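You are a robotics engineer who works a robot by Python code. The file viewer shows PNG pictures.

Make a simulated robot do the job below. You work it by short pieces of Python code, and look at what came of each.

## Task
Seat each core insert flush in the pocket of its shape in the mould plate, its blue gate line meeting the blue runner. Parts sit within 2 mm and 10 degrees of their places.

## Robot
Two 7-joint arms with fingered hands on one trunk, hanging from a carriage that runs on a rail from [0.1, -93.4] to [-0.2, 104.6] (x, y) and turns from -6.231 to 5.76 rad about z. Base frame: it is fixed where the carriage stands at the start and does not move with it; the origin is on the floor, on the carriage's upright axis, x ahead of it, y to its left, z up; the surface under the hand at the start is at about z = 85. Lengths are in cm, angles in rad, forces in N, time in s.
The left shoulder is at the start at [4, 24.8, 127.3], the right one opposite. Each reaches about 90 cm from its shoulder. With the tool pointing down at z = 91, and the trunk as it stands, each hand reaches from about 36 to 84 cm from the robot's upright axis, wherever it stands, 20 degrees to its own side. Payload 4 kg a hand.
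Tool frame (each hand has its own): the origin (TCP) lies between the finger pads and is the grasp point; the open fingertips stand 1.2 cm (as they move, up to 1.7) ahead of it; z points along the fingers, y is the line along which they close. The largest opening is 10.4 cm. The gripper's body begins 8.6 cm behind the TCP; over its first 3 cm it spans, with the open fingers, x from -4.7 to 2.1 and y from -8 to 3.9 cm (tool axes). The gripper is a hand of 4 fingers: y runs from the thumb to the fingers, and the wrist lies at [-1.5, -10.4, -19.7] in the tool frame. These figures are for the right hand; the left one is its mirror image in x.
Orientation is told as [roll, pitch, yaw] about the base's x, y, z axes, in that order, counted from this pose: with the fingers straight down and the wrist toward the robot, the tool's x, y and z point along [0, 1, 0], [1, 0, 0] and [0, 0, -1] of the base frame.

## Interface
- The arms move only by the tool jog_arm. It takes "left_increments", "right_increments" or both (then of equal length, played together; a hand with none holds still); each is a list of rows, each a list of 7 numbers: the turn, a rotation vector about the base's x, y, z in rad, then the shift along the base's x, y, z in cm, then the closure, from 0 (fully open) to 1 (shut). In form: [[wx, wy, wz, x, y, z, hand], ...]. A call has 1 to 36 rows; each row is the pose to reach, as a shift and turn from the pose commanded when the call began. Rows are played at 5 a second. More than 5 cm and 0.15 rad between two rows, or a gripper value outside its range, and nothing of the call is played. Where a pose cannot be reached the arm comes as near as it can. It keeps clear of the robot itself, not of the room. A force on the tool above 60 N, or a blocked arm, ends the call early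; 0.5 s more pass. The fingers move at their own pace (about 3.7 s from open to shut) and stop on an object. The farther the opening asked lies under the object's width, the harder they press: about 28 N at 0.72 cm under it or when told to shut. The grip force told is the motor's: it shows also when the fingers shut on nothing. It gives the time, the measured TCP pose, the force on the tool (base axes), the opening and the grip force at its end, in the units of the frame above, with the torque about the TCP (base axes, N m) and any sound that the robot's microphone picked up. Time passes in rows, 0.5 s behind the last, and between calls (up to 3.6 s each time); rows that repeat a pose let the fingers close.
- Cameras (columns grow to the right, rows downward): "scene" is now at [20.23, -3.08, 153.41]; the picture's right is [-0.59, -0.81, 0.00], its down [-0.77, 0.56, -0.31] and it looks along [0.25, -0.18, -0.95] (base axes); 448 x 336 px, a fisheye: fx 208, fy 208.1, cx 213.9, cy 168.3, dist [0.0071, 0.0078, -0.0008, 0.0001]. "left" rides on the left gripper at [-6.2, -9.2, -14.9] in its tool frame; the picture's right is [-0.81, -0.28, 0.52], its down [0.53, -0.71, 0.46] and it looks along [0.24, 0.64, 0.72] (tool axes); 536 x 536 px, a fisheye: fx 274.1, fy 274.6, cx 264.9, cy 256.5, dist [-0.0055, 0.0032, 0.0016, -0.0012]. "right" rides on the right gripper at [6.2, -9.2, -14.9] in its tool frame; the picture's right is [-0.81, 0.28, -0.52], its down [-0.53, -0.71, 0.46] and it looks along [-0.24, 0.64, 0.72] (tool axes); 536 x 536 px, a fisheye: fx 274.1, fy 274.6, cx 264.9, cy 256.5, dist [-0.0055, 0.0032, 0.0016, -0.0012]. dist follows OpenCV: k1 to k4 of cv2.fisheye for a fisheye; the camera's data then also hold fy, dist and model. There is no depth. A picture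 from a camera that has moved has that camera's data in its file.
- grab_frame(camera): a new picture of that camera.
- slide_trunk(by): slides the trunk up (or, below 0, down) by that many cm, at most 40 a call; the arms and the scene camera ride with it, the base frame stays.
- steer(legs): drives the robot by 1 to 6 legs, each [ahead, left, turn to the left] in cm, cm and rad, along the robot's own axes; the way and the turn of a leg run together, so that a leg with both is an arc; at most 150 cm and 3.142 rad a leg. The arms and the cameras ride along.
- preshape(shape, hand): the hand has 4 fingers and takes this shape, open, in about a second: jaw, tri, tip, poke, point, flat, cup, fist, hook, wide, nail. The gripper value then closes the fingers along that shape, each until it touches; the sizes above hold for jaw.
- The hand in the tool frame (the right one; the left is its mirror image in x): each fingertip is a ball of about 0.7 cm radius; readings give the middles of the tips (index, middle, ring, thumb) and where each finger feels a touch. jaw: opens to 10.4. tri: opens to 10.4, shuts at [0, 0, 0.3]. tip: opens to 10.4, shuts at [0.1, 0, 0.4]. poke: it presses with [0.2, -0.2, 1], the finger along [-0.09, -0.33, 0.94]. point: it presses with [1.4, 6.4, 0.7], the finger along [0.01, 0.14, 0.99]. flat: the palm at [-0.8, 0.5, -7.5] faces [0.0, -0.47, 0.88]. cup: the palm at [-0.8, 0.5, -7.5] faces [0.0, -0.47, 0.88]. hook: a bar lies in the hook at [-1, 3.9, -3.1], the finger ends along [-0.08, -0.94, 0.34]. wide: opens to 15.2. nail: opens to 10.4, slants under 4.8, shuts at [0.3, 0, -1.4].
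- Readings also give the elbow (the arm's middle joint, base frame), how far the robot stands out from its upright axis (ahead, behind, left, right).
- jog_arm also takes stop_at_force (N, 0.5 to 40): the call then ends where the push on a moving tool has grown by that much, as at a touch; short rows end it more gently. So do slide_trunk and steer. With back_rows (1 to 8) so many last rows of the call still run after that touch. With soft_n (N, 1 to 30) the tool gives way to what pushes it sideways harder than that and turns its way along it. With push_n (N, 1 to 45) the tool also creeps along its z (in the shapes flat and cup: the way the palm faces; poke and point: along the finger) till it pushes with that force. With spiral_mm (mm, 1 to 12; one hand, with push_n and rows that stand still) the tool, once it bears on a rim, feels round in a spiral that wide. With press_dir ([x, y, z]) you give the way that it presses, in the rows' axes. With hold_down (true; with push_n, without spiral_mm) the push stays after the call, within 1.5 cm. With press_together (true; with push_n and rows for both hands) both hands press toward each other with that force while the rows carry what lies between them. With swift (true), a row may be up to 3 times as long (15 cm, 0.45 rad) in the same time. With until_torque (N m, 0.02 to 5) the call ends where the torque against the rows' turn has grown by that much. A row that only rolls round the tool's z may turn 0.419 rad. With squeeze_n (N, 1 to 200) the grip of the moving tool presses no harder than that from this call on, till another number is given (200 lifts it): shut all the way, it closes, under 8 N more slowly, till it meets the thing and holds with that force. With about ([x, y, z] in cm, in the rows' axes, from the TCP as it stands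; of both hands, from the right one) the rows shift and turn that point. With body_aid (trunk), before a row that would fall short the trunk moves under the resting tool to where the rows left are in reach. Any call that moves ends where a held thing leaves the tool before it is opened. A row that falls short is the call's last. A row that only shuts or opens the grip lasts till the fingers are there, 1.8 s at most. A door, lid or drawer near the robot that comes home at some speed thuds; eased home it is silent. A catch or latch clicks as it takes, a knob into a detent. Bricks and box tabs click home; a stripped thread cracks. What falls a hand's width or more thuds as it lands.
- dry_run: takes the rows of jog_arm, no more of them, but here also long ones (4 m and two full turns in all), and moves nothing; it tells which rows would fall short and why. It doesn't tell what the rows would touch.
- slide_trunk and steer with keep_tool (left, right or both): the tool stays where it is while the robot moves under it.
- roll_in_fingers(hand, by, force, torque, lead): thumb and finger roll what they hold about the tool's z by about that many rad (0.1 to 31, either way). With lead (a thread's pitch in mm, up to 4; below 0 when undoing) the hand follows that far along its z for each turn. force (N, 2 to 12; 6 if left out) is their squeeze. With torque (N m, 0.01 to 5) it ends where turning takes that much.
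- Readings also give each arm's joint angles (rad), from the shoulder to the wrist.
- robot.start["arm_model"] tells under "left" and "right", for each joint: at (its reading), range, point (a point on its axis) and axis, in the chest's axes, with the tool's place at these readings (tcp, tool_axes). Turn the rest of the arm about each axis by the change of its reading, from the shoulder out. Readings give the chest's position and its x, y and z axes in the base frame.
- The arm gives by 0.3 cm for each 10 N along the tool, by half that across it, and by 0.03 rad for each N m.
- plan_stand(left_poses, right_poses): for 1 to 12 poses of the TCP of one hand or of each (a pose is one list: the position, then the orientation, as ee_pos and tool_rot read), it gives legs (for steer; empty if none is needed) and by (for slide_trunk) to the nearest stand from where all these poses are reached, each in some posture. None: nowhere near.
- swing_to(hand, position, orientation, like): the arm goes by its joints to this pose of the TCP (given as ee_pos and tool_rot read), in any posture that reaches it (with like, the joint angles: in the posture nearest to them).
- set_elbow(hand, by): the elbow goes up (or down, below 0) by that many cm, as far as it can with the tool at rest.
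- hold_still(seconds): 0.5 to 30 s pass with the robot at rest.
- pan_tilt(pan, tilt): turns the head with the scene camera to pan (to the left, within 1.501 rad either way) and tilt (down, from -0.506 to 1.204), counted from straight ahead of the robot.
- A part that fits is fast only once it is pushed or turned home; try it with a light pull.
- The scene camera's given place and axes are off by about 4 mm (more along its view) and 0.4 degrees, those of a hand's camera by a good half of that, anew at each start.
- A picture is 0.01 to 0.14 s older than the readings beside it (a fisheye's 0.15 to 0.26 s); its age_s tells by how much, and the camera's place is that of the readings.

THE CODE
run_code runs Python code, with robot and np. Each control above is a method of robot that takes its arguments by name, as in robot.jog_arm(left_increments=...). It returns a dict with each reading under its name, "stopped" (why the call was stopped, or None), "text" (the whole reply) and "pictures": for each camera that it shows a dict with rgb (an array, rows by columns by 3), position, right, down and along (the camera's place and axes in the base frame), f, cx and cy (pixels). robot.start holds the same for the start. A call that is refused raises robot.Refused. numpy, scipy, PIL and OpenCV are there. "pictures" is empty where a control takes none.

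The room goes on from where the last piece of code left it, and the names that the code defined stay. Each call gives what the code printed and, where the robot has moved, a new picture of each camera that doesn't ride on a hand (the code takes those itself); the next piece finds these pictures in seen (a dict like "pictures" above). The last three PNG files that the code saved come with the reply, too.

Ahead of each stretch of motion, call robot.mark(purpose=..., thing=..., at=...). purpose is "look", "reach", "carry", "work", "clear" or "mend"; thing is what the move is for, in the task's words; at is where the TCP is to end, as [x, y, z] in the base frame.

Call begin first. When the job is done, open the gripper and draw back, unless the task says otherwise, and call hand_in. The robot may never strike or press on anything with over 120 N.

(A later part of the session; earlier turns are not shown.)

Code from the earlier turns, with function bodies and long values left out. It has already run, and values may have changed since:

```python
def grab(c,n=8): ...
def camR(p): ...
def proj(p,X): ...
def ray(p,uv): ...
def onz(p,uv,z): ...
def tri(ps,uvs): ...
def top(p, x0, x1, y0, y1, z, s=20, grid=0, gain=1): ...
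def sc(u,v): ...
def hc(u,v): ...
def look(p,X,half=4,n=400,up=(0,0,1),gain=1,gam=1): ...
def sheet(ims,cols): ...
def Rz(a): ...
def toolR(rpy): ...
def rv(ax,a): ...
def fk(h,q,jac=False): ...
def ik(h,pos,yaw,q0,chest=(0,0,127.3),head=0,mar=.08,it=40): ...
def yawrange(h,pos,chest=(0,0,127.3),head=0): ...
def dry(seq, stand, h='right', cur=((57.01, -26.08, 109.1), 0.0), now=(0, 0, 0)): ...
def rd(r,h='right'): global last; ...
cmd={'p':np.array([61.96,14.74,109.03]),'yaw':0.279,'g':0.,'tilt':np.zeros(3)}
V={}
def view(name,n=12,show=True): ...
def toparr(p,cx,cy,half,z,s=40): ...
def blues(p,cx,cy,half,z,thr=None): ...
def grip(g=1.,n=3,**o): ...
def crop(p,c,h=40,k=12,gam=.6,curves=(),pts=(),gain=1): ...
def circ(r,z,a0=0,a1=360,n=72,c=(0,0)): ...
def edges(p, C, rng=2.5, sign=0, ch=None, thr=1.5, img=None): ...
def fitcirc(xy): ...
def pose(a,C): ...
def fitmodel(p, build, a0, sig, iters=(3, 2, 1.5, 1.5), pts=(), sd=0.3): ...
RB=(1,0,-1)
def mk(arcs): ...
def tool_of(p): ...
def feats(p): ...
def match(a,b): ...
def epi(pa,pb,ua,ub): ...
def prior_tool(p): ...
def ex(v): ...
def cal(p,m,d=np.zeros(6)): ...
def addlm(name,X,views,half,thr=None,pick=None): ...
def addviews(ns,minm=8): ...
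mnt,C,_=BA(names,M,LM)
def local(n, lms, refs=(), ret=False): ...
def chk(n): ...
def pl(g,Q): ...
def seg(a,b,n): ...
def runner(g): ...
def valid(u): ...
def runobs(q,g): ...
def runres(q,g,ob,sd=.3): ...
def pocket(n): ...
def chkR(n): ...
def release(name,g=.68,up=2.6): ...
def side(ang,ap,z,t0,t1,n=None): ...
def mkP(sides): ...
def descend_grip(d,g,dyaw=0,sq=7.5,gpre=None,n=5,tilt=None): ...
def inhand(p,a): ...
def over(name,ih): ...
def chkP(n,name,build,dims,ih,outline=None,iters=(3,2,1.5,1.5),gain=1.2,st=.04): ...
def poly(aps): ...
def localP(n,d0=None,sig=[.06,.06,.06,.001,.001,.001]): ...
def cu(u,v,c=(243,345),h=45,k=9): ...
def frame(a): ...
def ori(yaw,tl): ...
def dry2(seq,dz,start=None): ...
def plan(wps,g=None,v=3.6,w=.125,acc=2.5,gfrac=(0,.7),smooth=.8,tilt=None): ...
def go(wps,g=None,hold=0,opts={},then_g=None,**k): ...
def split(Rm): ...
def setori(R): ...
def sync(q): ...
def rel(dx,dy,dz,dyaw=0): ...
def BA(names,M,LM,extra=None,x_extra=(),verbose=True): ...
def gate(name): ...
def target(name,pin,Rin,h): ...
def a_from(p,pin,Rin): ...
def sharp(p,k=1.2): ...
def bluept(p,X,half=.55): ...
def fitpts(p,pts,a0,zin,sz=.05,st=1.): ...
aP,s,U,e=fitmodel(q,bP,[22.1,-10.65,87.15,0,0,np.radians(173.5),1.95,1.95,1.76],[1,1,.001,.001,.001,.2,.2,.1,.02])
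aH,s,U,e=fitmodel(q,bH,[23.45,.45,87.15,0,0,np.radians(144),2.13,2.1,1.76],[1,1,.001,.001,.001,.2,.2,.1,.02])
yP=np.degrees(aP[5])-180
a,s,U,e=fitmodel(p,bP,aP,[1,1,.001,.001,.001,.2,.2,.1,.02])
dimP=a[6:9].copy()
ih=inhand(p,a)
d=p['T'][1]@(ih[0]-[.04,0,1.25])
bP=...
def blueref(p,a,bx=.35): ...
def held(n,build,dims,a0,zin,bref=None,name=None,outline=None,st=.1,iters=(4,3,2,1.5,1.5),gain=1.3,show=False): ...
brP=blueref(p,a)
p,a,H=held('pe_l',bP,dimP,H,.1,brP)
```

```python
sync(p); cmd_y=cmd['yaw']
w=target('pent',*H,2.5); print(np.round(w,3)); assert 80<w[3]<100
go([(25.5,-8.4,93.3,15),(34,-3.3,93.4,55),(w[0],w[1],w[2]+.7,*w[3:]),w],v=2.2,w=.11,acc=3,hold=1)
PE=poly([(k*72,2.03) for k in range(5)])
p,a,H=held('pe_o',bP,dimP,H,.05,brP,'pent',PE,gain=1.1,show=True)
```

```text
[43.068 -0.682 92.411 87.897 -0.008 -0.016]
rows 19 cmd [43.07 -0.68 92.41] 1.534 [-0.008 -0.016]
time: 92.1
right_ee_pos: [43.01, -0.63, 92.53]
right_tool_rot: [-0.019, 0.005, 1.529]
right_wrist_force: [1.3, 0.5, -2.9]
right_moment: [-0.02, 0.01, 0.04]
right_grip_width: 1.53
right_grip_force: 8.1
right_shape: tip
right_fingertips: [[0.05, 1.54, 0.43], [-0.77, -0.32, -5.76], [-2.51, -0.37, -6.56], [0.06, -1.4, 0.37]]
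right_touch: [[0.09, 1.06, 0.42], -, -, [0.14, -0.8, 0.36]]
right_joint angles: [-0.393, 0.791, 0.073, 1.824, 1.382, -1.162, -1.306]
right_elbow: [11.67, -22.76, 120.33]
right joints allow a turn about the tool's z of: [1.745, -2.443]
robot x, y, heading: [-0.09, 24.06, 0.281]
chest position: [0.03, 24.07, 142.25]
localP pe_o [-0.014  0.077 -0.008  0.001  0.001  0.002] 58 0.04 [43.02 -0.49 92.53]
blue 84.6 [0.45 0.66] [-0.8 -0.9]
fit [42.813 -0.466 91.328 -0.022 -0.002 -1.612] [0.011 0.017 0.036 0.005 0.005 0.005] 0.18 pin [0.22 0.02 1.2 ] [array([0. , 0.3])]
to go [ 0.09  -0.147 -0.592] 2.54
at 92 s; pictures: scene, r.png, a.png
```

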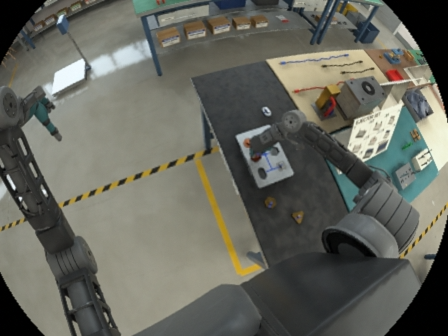

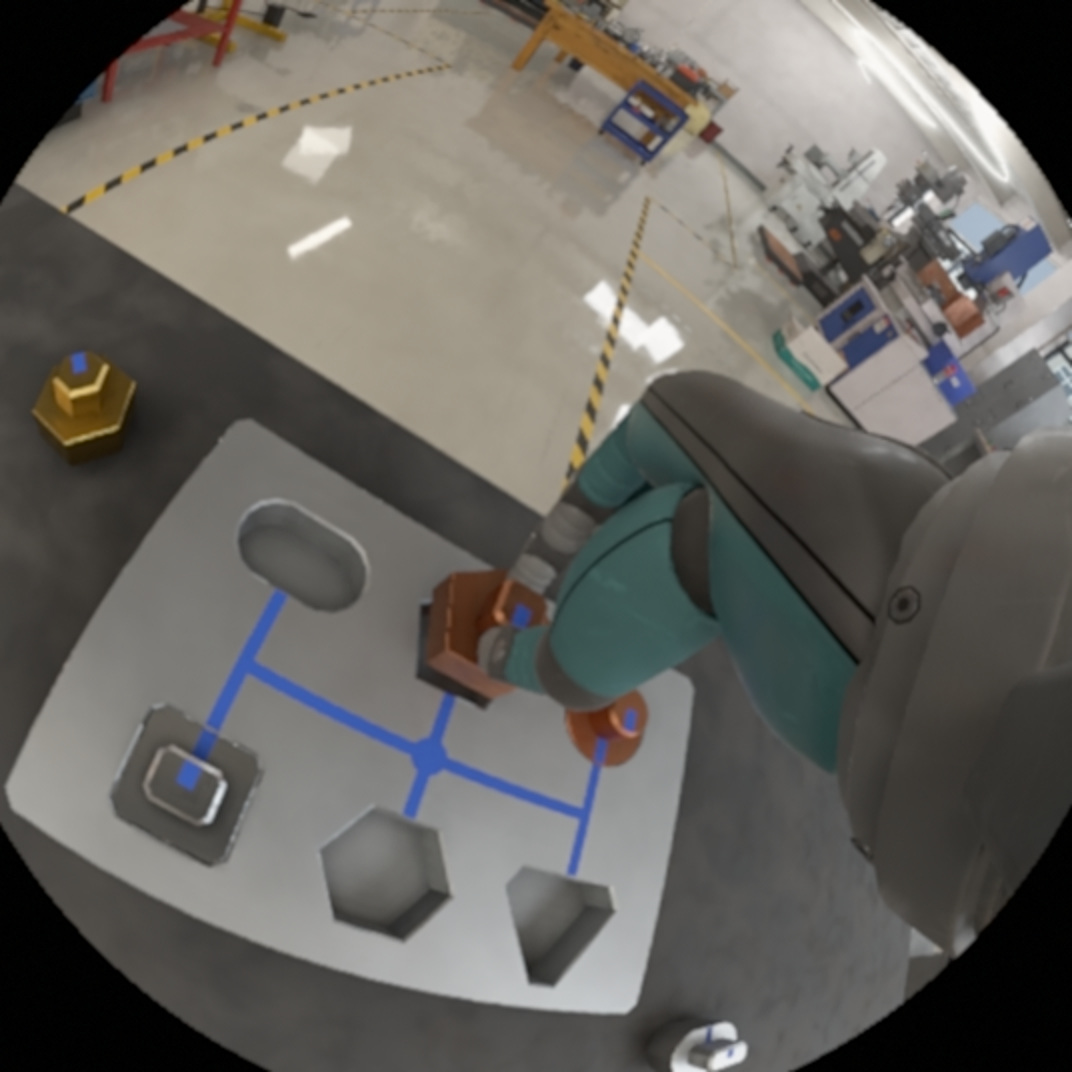

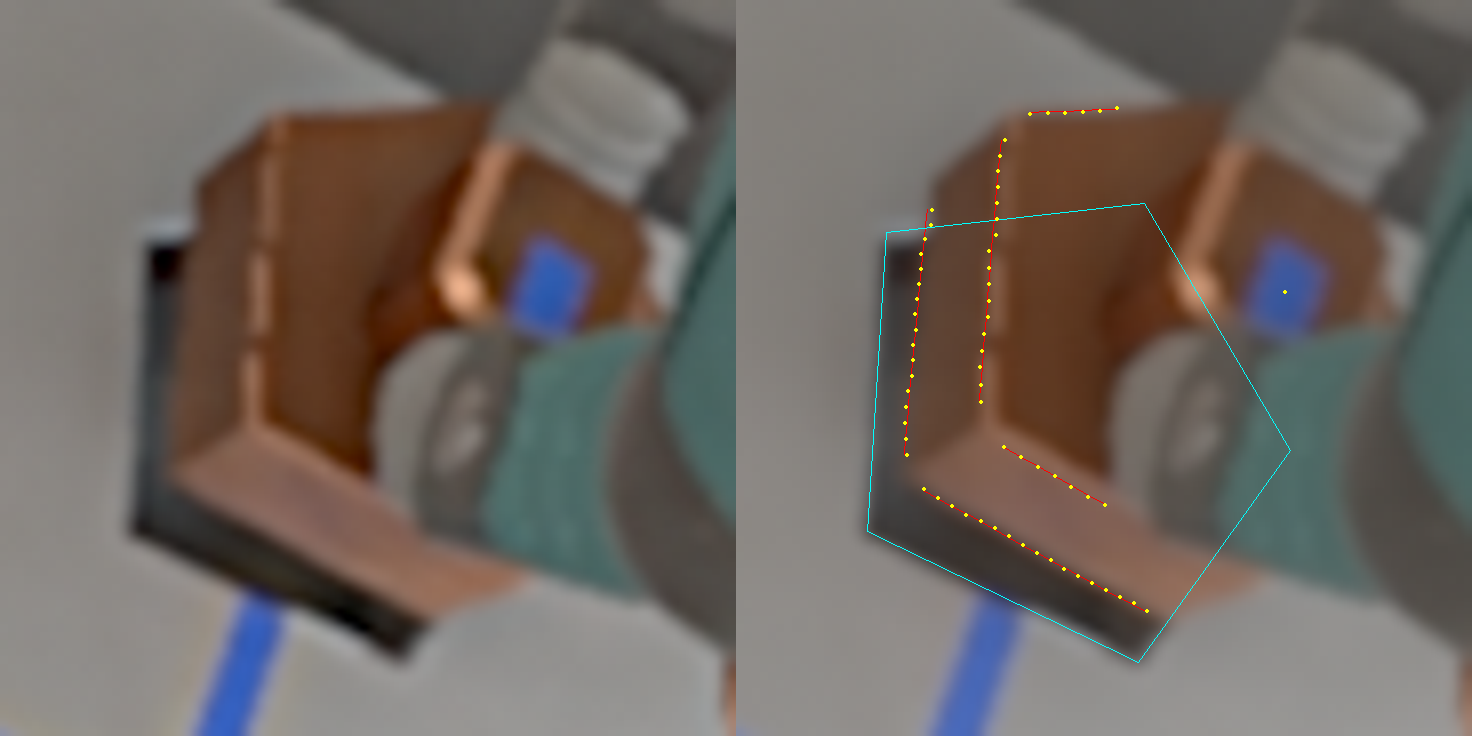

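```python
def insert(name,n,outline,F=5.5,deep=-.2):
    go([target(name,*H,2.25),target(name,*H,deep)],v=.3,w=.04,acc=1.5,smooth=0,hold=1,opts=dict(stop_at_force=F)); return after(name,n,outline)
def after(name,n,outline):
    view(n,show=False); p=localP(n,sig=[.08,.08,.08,.003,.003,.003]); print('insert - pocket',(a_from(p,*H)[:3]-pocket(name)).round(2))
    crop(sharp(p,.6),np.array([238,314]),46,9,gam=.7,curves=[(pose([*pocket(name),0,0,gate(name)],outline),'cyan')]).save('a.png'); return p
sync(p); p=insert('pent','pe_in',PE)
```

```text
STOPPED stopped in row 7 (right hand): the force on the tool changed by as much as was asked; the commanded pose now lies on the row's line, as far along as the tool got
rows 13 cmd [43.29 -0.62 91.4 ] 1.581 [ 0.015 -0.016]
time: 93.9
right_ee_pos: [43.29, -0.62, 91.4]
right_tool_rot: [-0.016, -0.015, 1.581]
right_wrist_force: [0.1, -0.6, -2.4]
right_moment: [-0.01, 0.04, -0.02]
right_grip_width: 1.55
right_grip_force: 7.9
right_shape: tip
right_fingertips: [[0.07, 1.42, 0.36], [-0.77, -0.32, -5.76], [-2.51, -0.37, -6.56], [0.06, -1.4, 0.37]]
right_touch: [[0.05, 1.04, 0.21], -, -, [0.11, -0.77, 0.29]]
right_joint angles: [-0.358, 0.784, 0.045, 1.768, 1.415, -1.182, -1.391]
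right_elbow: [12.17, -22.57, 120.2]
right joints allow a turn about the tool's z of: [1.745, -2.443]
robot x, y, heading: [-0.09, 24.06, 0.281]
chest position: [0.02, 24.07, 142.24]
stopped in row 7 (right hand): the force on the tool changed by as much as was asked; the commanded pose now lies on the row's line, as far along as the tool got
localP pe_in [ 0.005 -0.013  0.018  0.    -0.     0.001] 58 0.04 [43.2  -0.63 91.46]
insert - pocket [0.08 0.06 1.52]
at 94 s; pictures: scene, a.png
```

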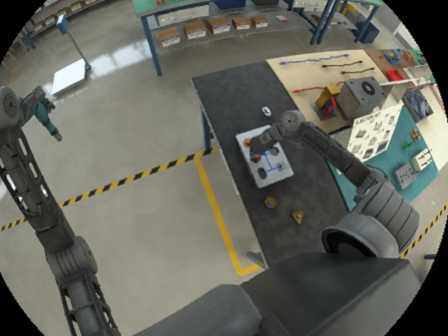

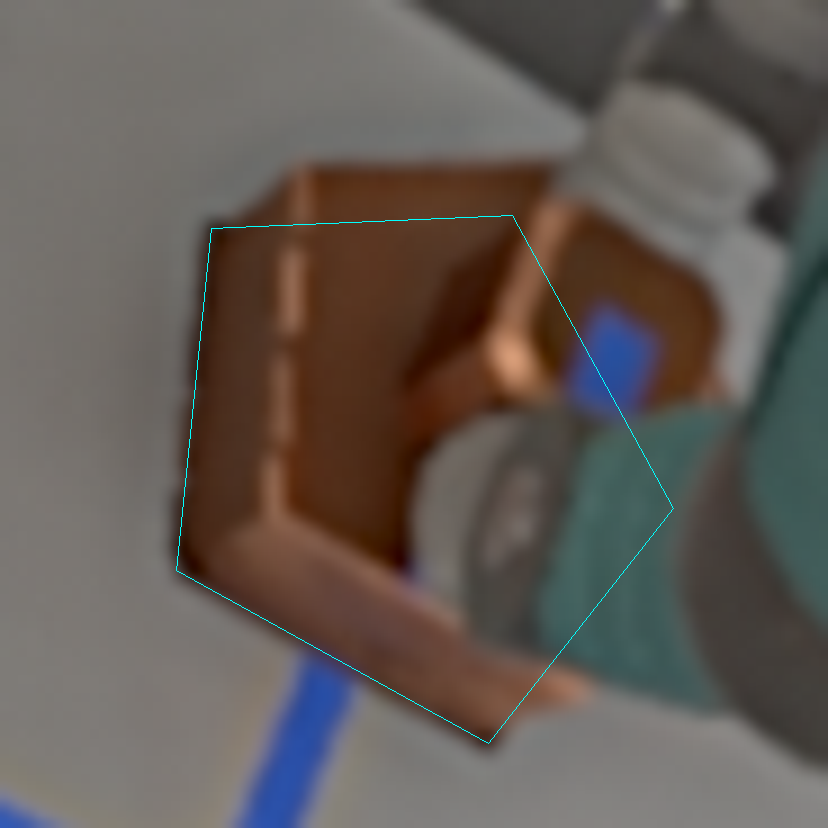

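```python
go([rel(-.04,-.04,-.3),rel(-.04,-.04,-1.72)],v=.35,acc=1.5,smooth=0,hold=1,opts=dict(stop_at_force=8))
p=after('pent','pe_in2',PE)
```

```text
rows 8 cmd [43.25 -0.66 89.68] 1.581 [ 0.015 -0.016]
time: 95.7
right_ee_pos: [43.19, -0.81, 89.86]
right_tool_rot: [-0.016, -0.017, 1.581]
right_wrist_force: [-1.8, 1.1, 0.2]
right_moment: [-0.02, -0.01, 0.01]
right_grip_width: 1.55
right_grip_force: 7.5
right_shape: tip
right_fingertips: [[0.06, 1.59, 0.42], [-0.77, -0.32, -5.76], [-2.51, -0.37, -6.56], [0.24, -1.35, 0.28]]
right_touch: [[0.13, 1.01, 0.46], -, -, [0.08, -0.85, 0.26]]
right_joint angles: [-0.34, 0.766, 0.021, 1.719, 1.41, -1.168, -1.428]
right_elbow: [11.93, -21.84, 119.07]
right joints allow a turn about the tool's z of: [1.745, -2.443]
robot x, y, heading: [-0.09, 24.06, 0.281]
chest position: [0.01, 24.08, 142.25]
localP pe_in2 [ 0.058  0.15  -0.033  0.001  0.001  0.001] 55 0.04 [43.19 -0.68 89.87]
insert - pocket [ 0.08  0.01 -0.08]
at 96 s; pictures: scene, a.png
```

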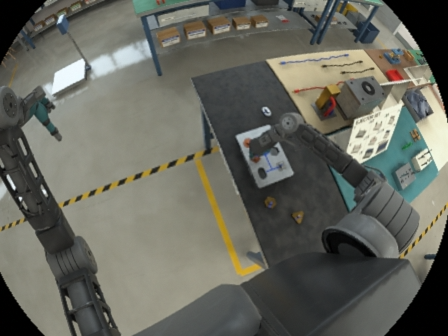

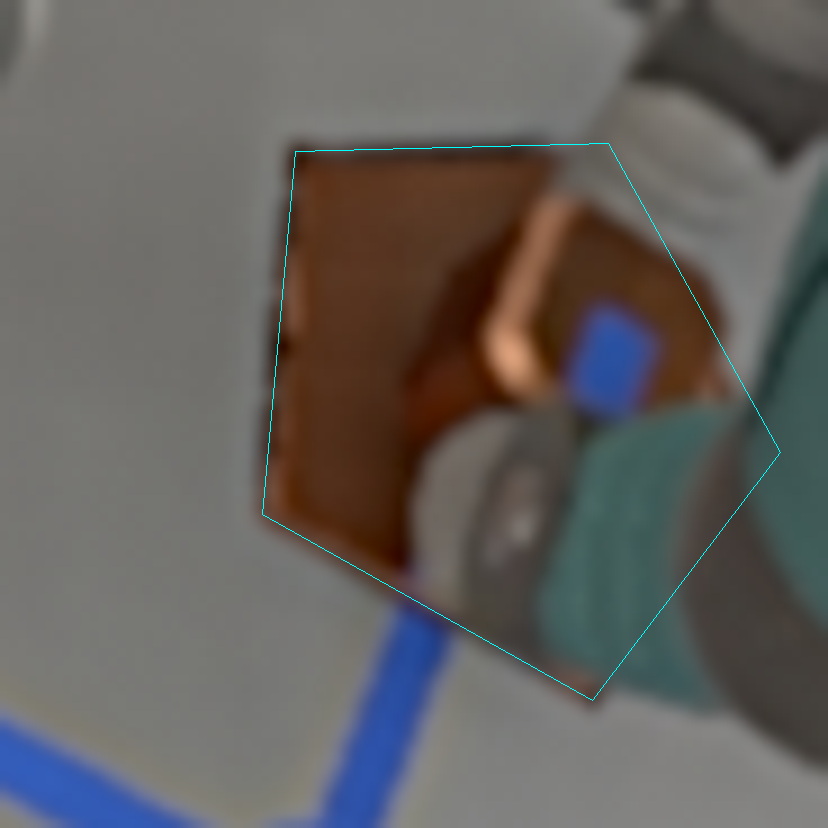

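```python
cmd['p']=np.array([43.22,-.68,89.75])
release('pentagon',g=.66)
yH=np.degrees(aH[5])-60
robot.mark(purpose='reach',thing='hexagon core insert',at=[23.48,.46,88.4])
go([(30,0,92.3,86),(*aH[:2],91.3,yH),(*aH[:2],90.4,yH)],g=.66,v=3,hold=1)
view('hx_h'); p=localP('hx_h',sig=[.08,.08,.08,.003,.003,.003])
bH=mkP([('top',-60,-1,1,-1,RB),('top',0,-1,-.4,-1,RB),('top',0,.4,1,-1,RB),('top',60,-1,1,-1,None),('top',120,-1,.3,-1,None),('top',240,-.3,1,-1,RB),('bot',60,-1,1,-1,RB),('bot',120,-1,.8,-1,RB)])
a,s,U,e=fitmodel(p,bH,aH,[1,1,.001,.001,.001,.2,.2,.1,.02],iters=(4,3,2,1.5)); print(a.round(3),np.degrees(a[5]),e,inhand(p,a))
crop(p,proj(p,a[:3]),48,9,gam=.6,gain=1.4,curves=[(c,'red') for c,_,_ in bH(a)],pts=U).save('a.png')
```

```text
time: 97.6
right_ee_pos: [43.33, -0.74, 92.33]
right_tool_rot: [-0.016, -0.015, 1.579]
right_wrist_force: [0.2, 0.2, -0.2]
right_moment: [-0.01, -0.01, 0.03]
right_grip_width: 3.78
right_grip_force: 0.1
right_shape: tip
right_fingertips: [[0.0, 2.5, 0.44], [-0.85, -0.48, -4.78], [-2.5, -0.69, -5.47], [-0.01, -2.61, 0.31]]
right_joint angles: [-0.367, 0.796, 0.061, 1.787, 1.424, -1.189, -1.375]
right_elbow: [12.06, -22.78, 120.32]
right joints allow a turn about the tool's z of: [1.745, -2.443]
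robot x, y, heading: [-0.09, 24.06, 0.281]
chest position: [0.02, 24.07, 142.24]
rows 11 cmd [23.48  0.46 90.4 ] 1.469 [0. 0.]
time: 100.0
right_ee_pos: [23.59, 0.41, 90.55]
right_tool_rot: [-0.003, -0.001, 1.468]
right_wrist_force: [0.1, 1.1, 0.6]
right_moment: [-0.01, 0.01, -0.01]
right_grip_width: 3.74
right_grip_force: 0.1
right_shape: tip
right_fingertips: [[0.0, 2.5, 0.44], [-0.85, -0.48, -4.78], [-2.5, -0.69, -5.47], [-0.01, -2.61, 0.31]]
right_joint angles: [-1.044, 0.581, 0.239, 2.19, 1.232, -0.923, -1.377]
right_elbow: [-5.19, -22.78, 126.25]
right joints allow a turn about the tool's z of: [1.047, -3.84]
robot x, y, heading: [-0.09, 24.06, 0.281]
chest position: [0.04, 24.07, 142.25]
localP hx_h [ 0.146 -0.028  0.127 -0.001 -0.001  0.   ] 41 0.03 [23.75  0.39 90.68]
[23.44   0.415 87.15  -0.    -0.     2.517  2.131  2.076  1.759] 144.22273498611918 0.17568820181977055 (array([ 0.32300526, -0.01657008,  3.5324324 ]), np.float64(1.0498249762308198))
at 100 s; pictures: scene, r.png, a.png
```

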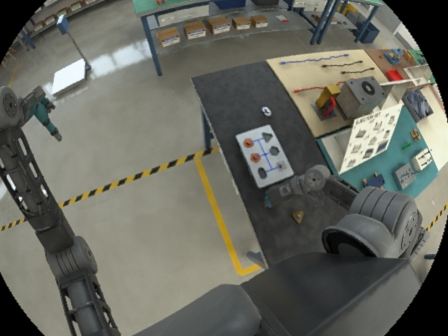

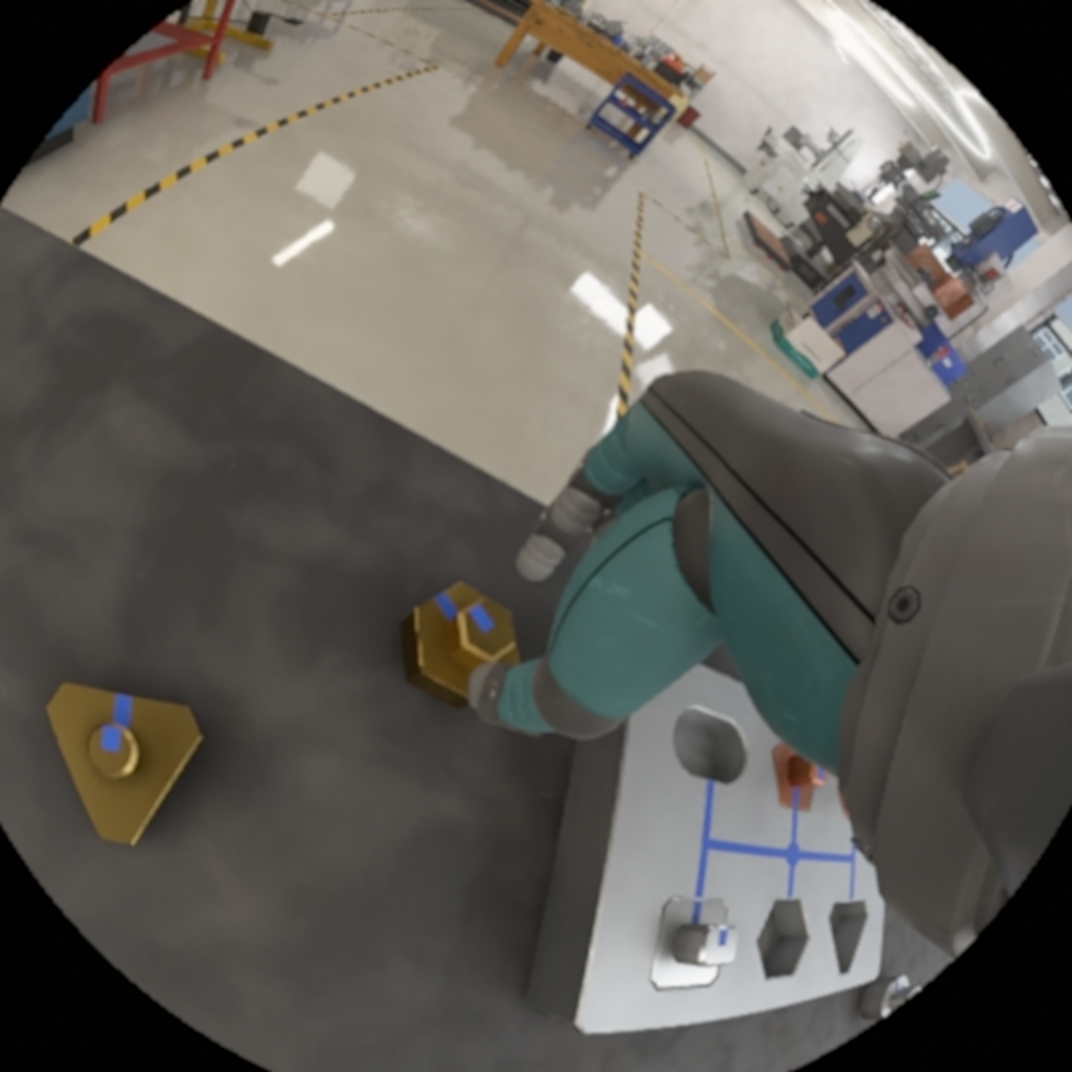

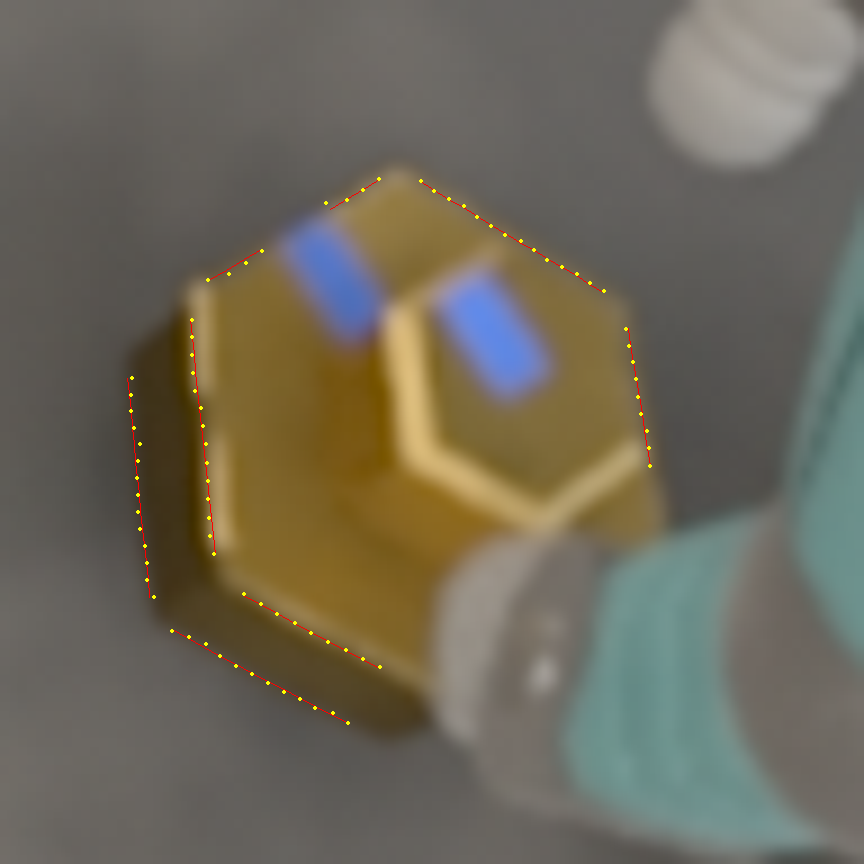

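```python
dimH=a[6:9].copy(); sync(p); ih=inhand(p,a)
d=p['T'][1]@(ih[0]-[.08,0,1.22])
go([rel(d[0],d[1],d[2]*.4),rel(*d)],g=.7,v=.8,acc=2,gfrac=(.3,1),then_g=1.,hold=3,opts=dict(stop_at_force=6,squeeze_n=7.9))
bH=mkP([('top',-60,.2,1,-1,RB),('top',0,.4,1,-1,RB),('top',60,-1,1,-1,None),('top',120,-1,-.1,-1,None),('bot',60,-1,1,-1,RB),('bot',120,-1,1,-1,RB)])
H=(np.array([.08,0,1.22]),p['T'][1].T@frame(a))
p,a,H=held('hx_g',bH,dimH,H,.1,st=.01); brH=blueref(p,a,.5); print(brH)
```

```text
rows 8 cmd [23.51  0.41 88.37] 1.467 [ 0.001 -0.004]
time: 103.4
right_ee_pos: [23.17, 0.29, 88.28]
right_tool_rot: [-0.003, -0.001, 1.468]
right_wrist_force: [-0.9, 0.1, 0.5]
right_mean force: [-0.18, -0.56, 0.01]
right_moment: [0.04, -0.02, 0.02]
right_grip_width: 1.86
right_grip_force: 7.5
right_shape: tip
right_fingertips: [[-0.04, 1.84, 0.36], [-0.79, -0.43, -5.67], [-2.56, -0.6, -6.37], [0.0, -1.41, 0.33]]
right_touch: [[0.04, 1.33, 0.31], -, -, [0.02, -0.94, 0.3]]
right_joint angles: [-1.009, 0.574, 0.192, 2.121, 1.234, -0.895, -1.421]
right_elbow: [-4.76, -21.88, 125.28]
right joints allow a turn about the tool's z of: [1.047, -3.84]
robot x, y, heading: [-0.09, 24.06, 0.281]
chest position: [0.03, 24.06, 142.25]
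localP hx_g [-0.012  0.019 -0.012  0.     0.     0.001] 23 0.03 [23.21  0.32 88.27]
fit [23.346  0.467 87.1   -0.001  0.003  2.513] [0.019 0.025 0.058 0.005 0.006 0.007] 0.22 pin [-0.12  0.16  1.17] []
[ 0.4553745  -0.12579584  1.58043374]
at 103 s; pictures: scene, a.png
```

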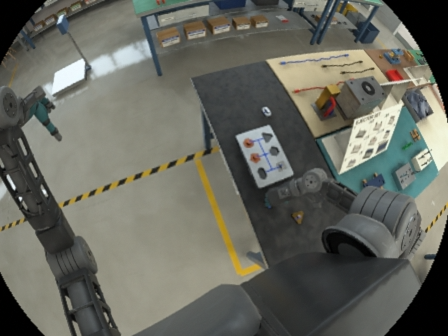

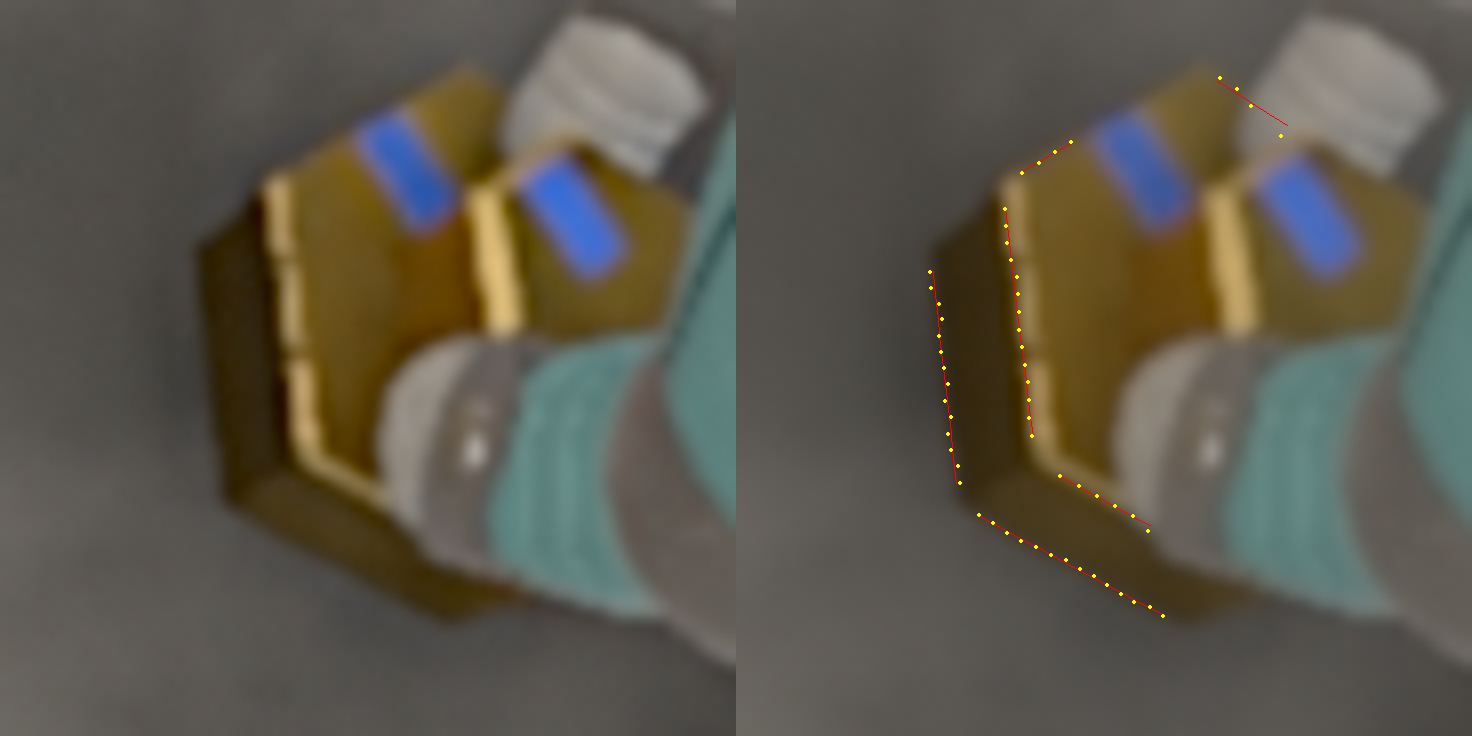

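```python
sync(p); w=target('hex',*H,2.5); print(np.round(w,3)); assert 20<w[3]<40
robot.mark(purpose='carry',thing='hexagon core insert',at=[float(v) for v in target('hex',*H,0)[:3]])
go([rel(0,0,1.5),(24.8,-.3,94,80),(w[0]-1.2,w[1]+.6,94.3,w[3]+2),(w[0],w[1],w[2]+.7,*w[3:]),w],v=2.,w=.1,acc=4,hold=1)
HX=poly([(k*60,2.19) for k in range(6)])
bH=mkP([('top',-60,.6,1.05,-1,RB),('top',0,.4,1,-1,RB),('top',0,-1,-.4,-1,RB),('top',60,-1,1,-1,None),('top',120,-1,-.2,-1,None),('bot',60,-1,1,-1,RB),('bot',120,-1,1,-1,RB)])
p,a,H=held('hx_o',bH,dimH,H,.05,brH,'hex',HX,gain=1.1,show=True)
```

```text
[42.735 -9.832 92.404 30.347 -0.003 -0.005]
rows 19 cmd [42.73 -9.83 92.4 ] 0.53 [-0.003 -0.005]
time: 107.3
right_ee_pos: [42.74, -9.83, 92.29]
right_tool_rot: [-0.005, -0.005, 0.527]
right_wrist_force: [0.1, -0.2, -2.5]
right_moment: [0.01, 0.0, 0.01]
right_grip_width: 1.87
right_grip_force: 7.6
right_shape: tip
right_fingertips: [[0.16, 1.72, 0.39], [-0.81, -0.31, -5.75], [-2.53, -0.36, -6.53], [0.0, -1.41, 0.33]]
right_touch: [[0.13, 1.39, 0.35], -, -, [0.0, -0.82, 0.29]]
right_joint angles: [-0.66, 0.414, 0.459, 1.979, 0.935, -0.913, -0.595]
right_elbow: [-0.49, -16.92, 117.63]
right joints allow a turn about the tool's z of: [0.873, -3.142]
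robot x, y, heading: [-0.09, 24.06, 0.281]
chest position: [0.01, 24.08, 142.3]
localP hx_o [-0.004  0.038  0.091  0.    -0.    -0.   ] 37 0.05 [42.74 -9.79 92.39]
blue 89.9 [0.33 0.73] [-0.6 -0.7]
fit [42.86  -9.785 91.27   0.003  0.044  1.573] [0.019 0.006 0.035 0.007 0.005 0.006] 0.21 pin [-0.05  0.1   1.12] [array([0.5, 0.2])]
to go [ 0.164 -0.079 -0.535] 0.06
at 107 s; pictures: scene, r.png, a.png
```

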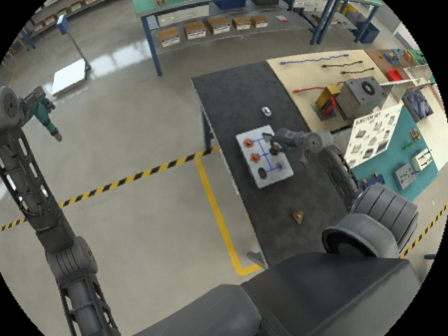

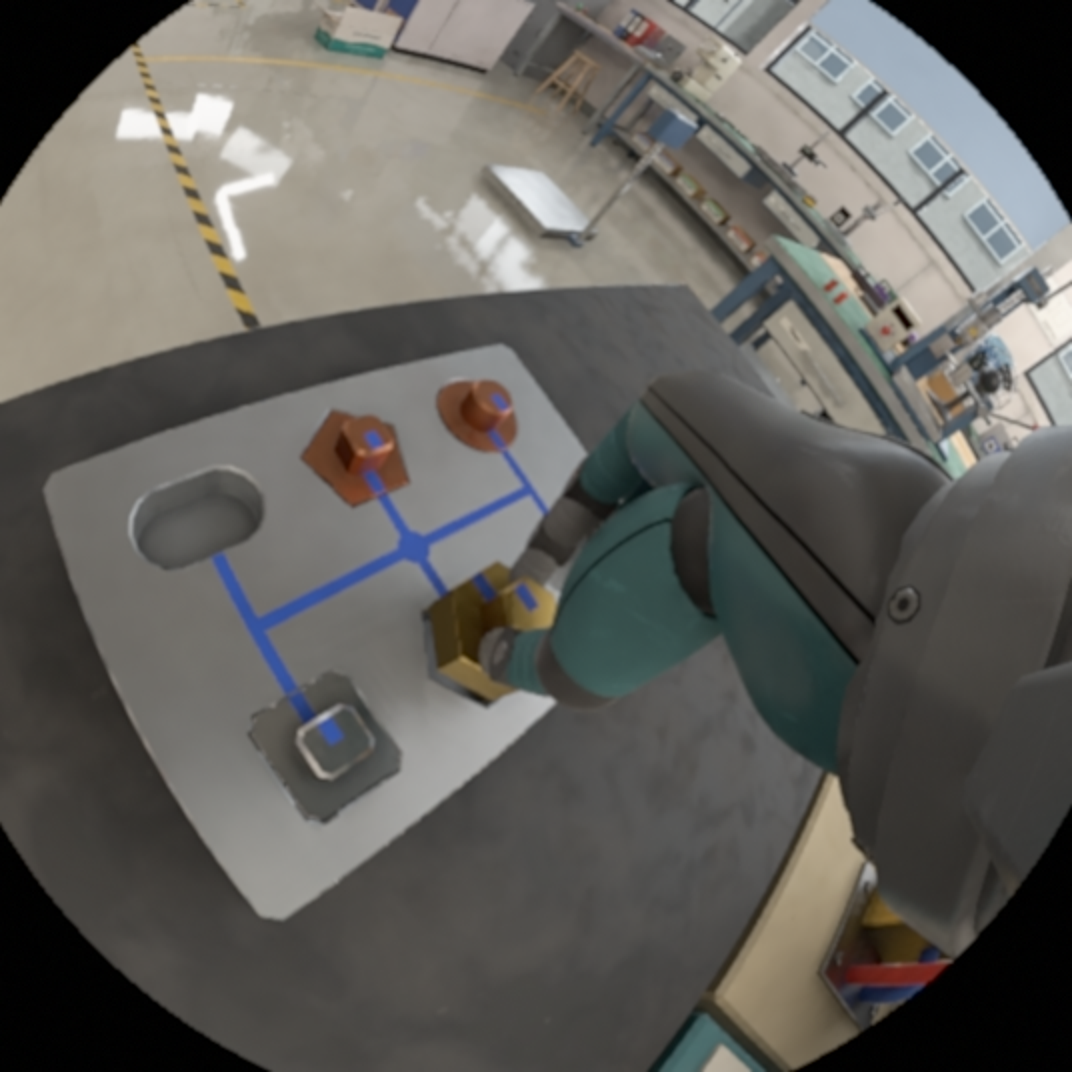

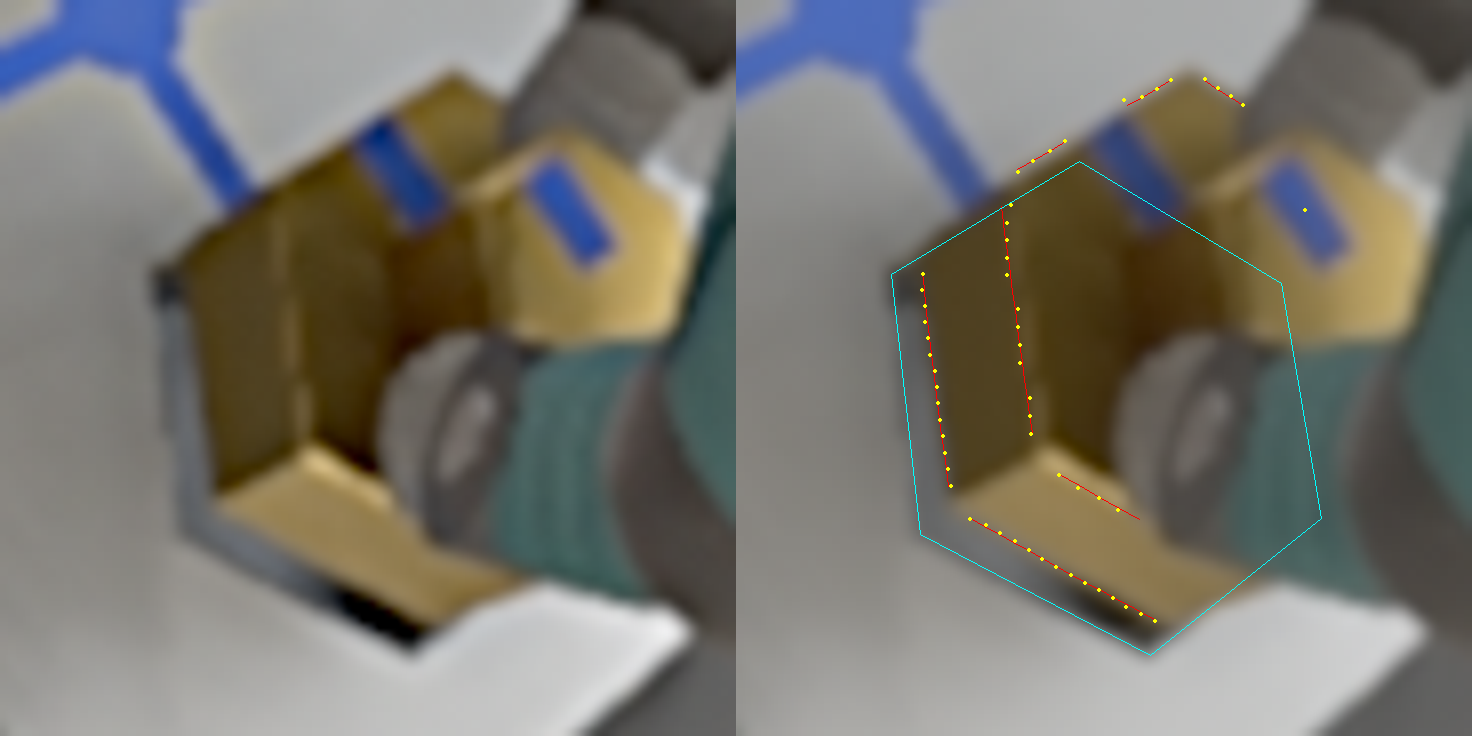

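```python
a[4]=.033; a[0]-=.0; H=(p['T'][1].T@(a[:3]-p['T'][0]),p['T'][1].T@frame(a))
sync(p); p=insert('hex','hx_in',HX,F=8,deep=-.12)
```

```text
rows 12 cmd [42.78 -9.86 89.73] 0.528 [-0.003 -0.04 ]
time: 109.9
right_ee_pos: [42.74, -9.76, 89.8]
right_tool_rot: [-0.023, -0.03, 0.528]
right_wrist_force: [-1.2, -0.2, 3.1]
right_moment: [-0.04, 0.1, 0.0]
right_grip_width: 1.84
right_grip_force: 8.0
right_shape: tip
right_fingertips: [[0.16, 1.68, 0.4], [-0.81, -0.31, -5.75], [-2.53, -0.36, -6.53], [0.06, -1.46, 0.29]]
right_touch: [[0.14, 1.36, 0.38], -, -, [0.19, -1.25, 0.56]]
right_joint angles: [-0.648, 0.38, 0.433, 1.922, 0.939, -0.84, -0.668]
right_elbow: [-0.82, -15.92, 116.71]
right joints allow a turn about the tool's z of: [0.873, -3.316]
robot x, y, heading: [-0.09, 24.06, 0.281]
chest position: [0.03, 24.05, 142.23]
localP hx_in [-0.062 -0.015  0.004 -0.    -0.    -0.   ] 35 0.05 [42.73 -9.81 89.84]
insert - pocket [-0.05  0.05 -0.01]
at 110 s; pictures: scene, a.png
```

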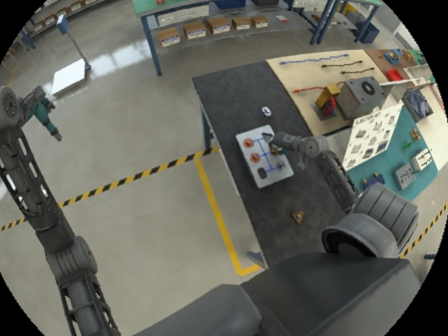

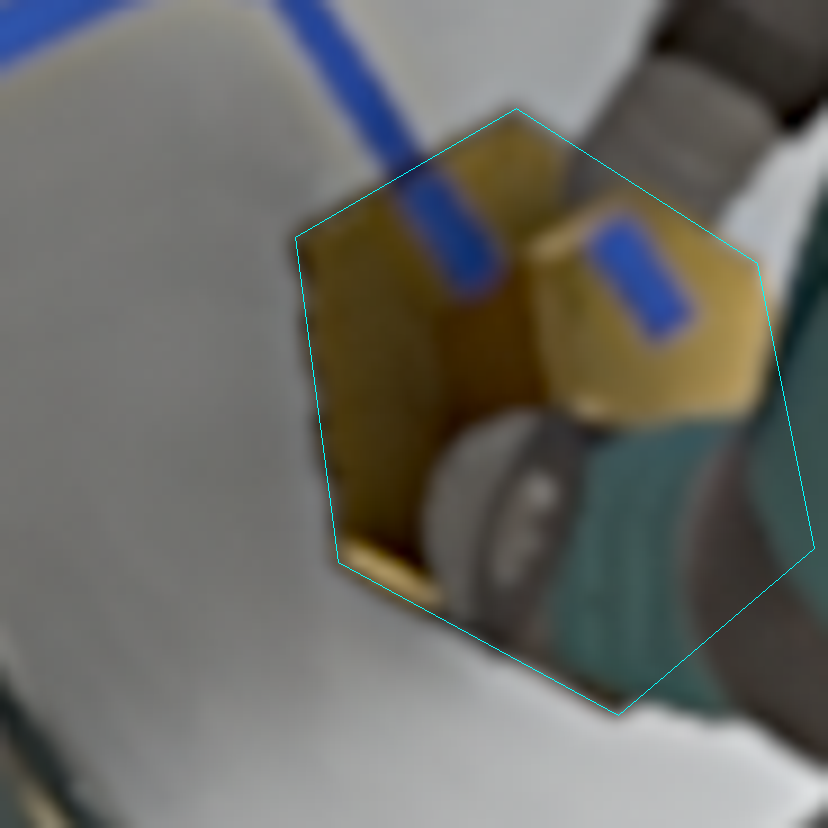

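```python
def mkT(sides):
    def build(a): return [(pose(a,side(ang,(a[6] if ang%120==0 else a[9])+(0 if k=='top' else a[7]),0 if k=='top' else -a[8],t0,t1)),sg,ch) for k,ang,t0,t1,sg,ch in sides]
    return build
bT=mkT([('top',0,-1.8,-.45,-1,RB),('top',0,.45,1.8,-1,RB),('top',120,-1.8,1.8,-1,RB),('top',240,-1.8,1.8,-1,RB)]+[('top',k,-.3,.3,-1,RB) for k in(60,180,300)])
ims=[]
for n in('pe_h','hx_h'):
    aR,s,U,e=fitmodel(C[n],bT,[13.55,-8.35,87.15,0,0,np.radians(110),1.75,-.05,1.76,2.85],[1,1,.001,.001,.001,.2,.3,.001,.001,.3],iters=(6,4,3,2,1.5)); print(aR.round(3),np.degrees(aR[5]),e)
    u,nn,st,ok=edges(C[n],circ(.75,88.65,0,360,40,aR[:2]),4,-1); print('knob',fitcirc(onz(C[n],u[ok],88.65)[:,:2]))
    ims.append(crop(C[n],proj(C[n],aR[:3]),48,7,gam=.6,gain=1.4,curves=[(c,'red') for c,_,_ in bT(aR)]+[(circ(.75,88.65,c=aR[:2]),'cyan')],pts=U))
for n in('round_o2','sq_h','pe_o'):
    bb_=mkT([('top',k,-1.8,1.8,1,None) for k in(0,120,240)]+[('top',k,-.3,.3,1,None) for k in(60,180,300)])
    a_,s,U,e=fitmodel(C[n],bb_,[*pocket('tri'),0,0,gate('tri'),1.8,-.05,1.76,2.9],[1,1,.001,.001,.001,.2,.3,.001,.001,.3],iters=(4,3,2,1.5)); print(n,a_.round(3),pocket('tri').round(3),e)
sheet(ims,2).save('b.png')
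sync(p); cmd['p'][2]-=.08
release('hexagon',g=.64,up=3)
robot.mark(purpose='reach',thing='triangle core insert',at=[float(aR[0]),float(aR[1]),88.3])
last=robot.preshape(shape='tri',hand='right'); cmd['g']=0.
go([(22,-8.8,92.8,66),(*aR[:2],91.4,70),(*aR[:2],90.2,70)],g=.7,v=2.8,hold=1,gfrac=(0,.4))
view('tr_h'); p=localP('tr_h',sig=[.08,.08,.08,.003,.003,.003])
crop(p,proj(p,aR[:3]),50,9,gam=.6,gain=1.4,curves=[(c,'red') for c,_,_ in bT(aR)]).save('a.png')
```

```text
[13.446 -8.458 87.15  -0.     0.     1.892  1.865 -0.05   1.76   2.794] 108.43186972228271 0.1160388083033411
knob (array([13.467, -8.403,  0.757]), np.float64(0.025))
[13.581 -8.52  87.15   0.     0.     1.893  1.867 -0.05   1.76   2.771] 108.45277336138427 0.10479555712532233
knob (array([13.629, -8.506,  0.746]), np.float64(0.026))
round_o2 [50.121 -9.773 88.737 -0.    -0.     1.572  1.896 -0.05   1.76   2.836] [50.128 -9.833 88.737] 0.17900579547997342
sq_h [50.193 -9.885 88.737  0.     0.     1.57   1.871 -0.05   1.76   2.776] [50.128 -9.833 88.737] 0.1455713318545991
pe_o [50.132 -9.895 88.737 -0.    -0.     1.577  1.908 -0.05   1.76   2.765] [50.128 -9.833 88.737] 0.24717363448118634
time: 112.5
right_ee_pos: [42.97, -10.04, 92.47]
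right_tool_rot: [-0.022, -0.03, 0.528]
right_wrist_force: [-0.7, -0.2, 1.0]
right_moment: [-0.03, -0.01, 0.01]
right_grip_width: 3.98
right_grip_force: 0.0
right_shape: tip
right_fingertips: [[0.0, 2.57, 0.37], [-0.85, -0.38, -4.75], [-2.56, -0.6, -5.58], [-0.05, -2.75, 0.31]]
right_joint angles: [-0.672, 0.396, 0.471, 1.993, 0.941, -0.888, -0.62]
right_elbow: [-0.97, -16.62, 117.38]
right joints allow a turn about the tool's z of: [0.873, -3.316]
robot x, y, heading: [-0.09, 24.06, 0.281]
chest position: [0.03, 24.07, 142.22]
rows 15 cmd [13.58 -8.52 90.2 ] 1.222 [0. 0.]
time: 116.6
right_ee_pos: [13.69, -8.82, 90.09]
right_tool_rot: [0.001, -0.002, 1.22]
right_wrist_force: [0.0, -0.8, 0.0]
right_moment: [0.01, 0.02, 0.01]
right_grip_width: 3.0
right_grip_force: 0.0
right_shape: tri
right_fingertips: [[0.73, 2.13, 0.41], [-0.93, 2.18, 0.38], [-2.56, -0.6, -5.58], [-0.04, -2.35, 0.33]]
right_joint angles: [-1.155, -0.044, 0.634, 2.128, 1.318, -1.223, -1.836]
right_elbow: [-16.78, -7.36, 126.81]
right joints allow a turn about the tool's z of: [0.349, -3.491]
robot x, y, heading: [-0.09, 24.06, 0.281]
chest position: [0.03, 24.06, 142.25]
numpy/_core/_methods.py:222: RuntimeWarning: Degrees of freedom <= 0 for slice
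  ret = _var(a, axis=axis, dtype=dtype, out=out, ddof=ddof,
numpy/_core/_methods.py:180: RuntimeWarning: invalid value encountered in divide
  arrmean = um.true_divide(arrmean, div, out=arrmean,
numpy/_core/_methods.py:214: RuntimeWarning: invalid value encountered in scalar divide
  ret = ret.dtype.type(ret / rcount)
localP tr_h [0. 0. 0. 0. 0. 0.] 0 nan [13.65 -8.69 90.15]
at 117 s; pictures: scene, b.png, r.png, a.png
```

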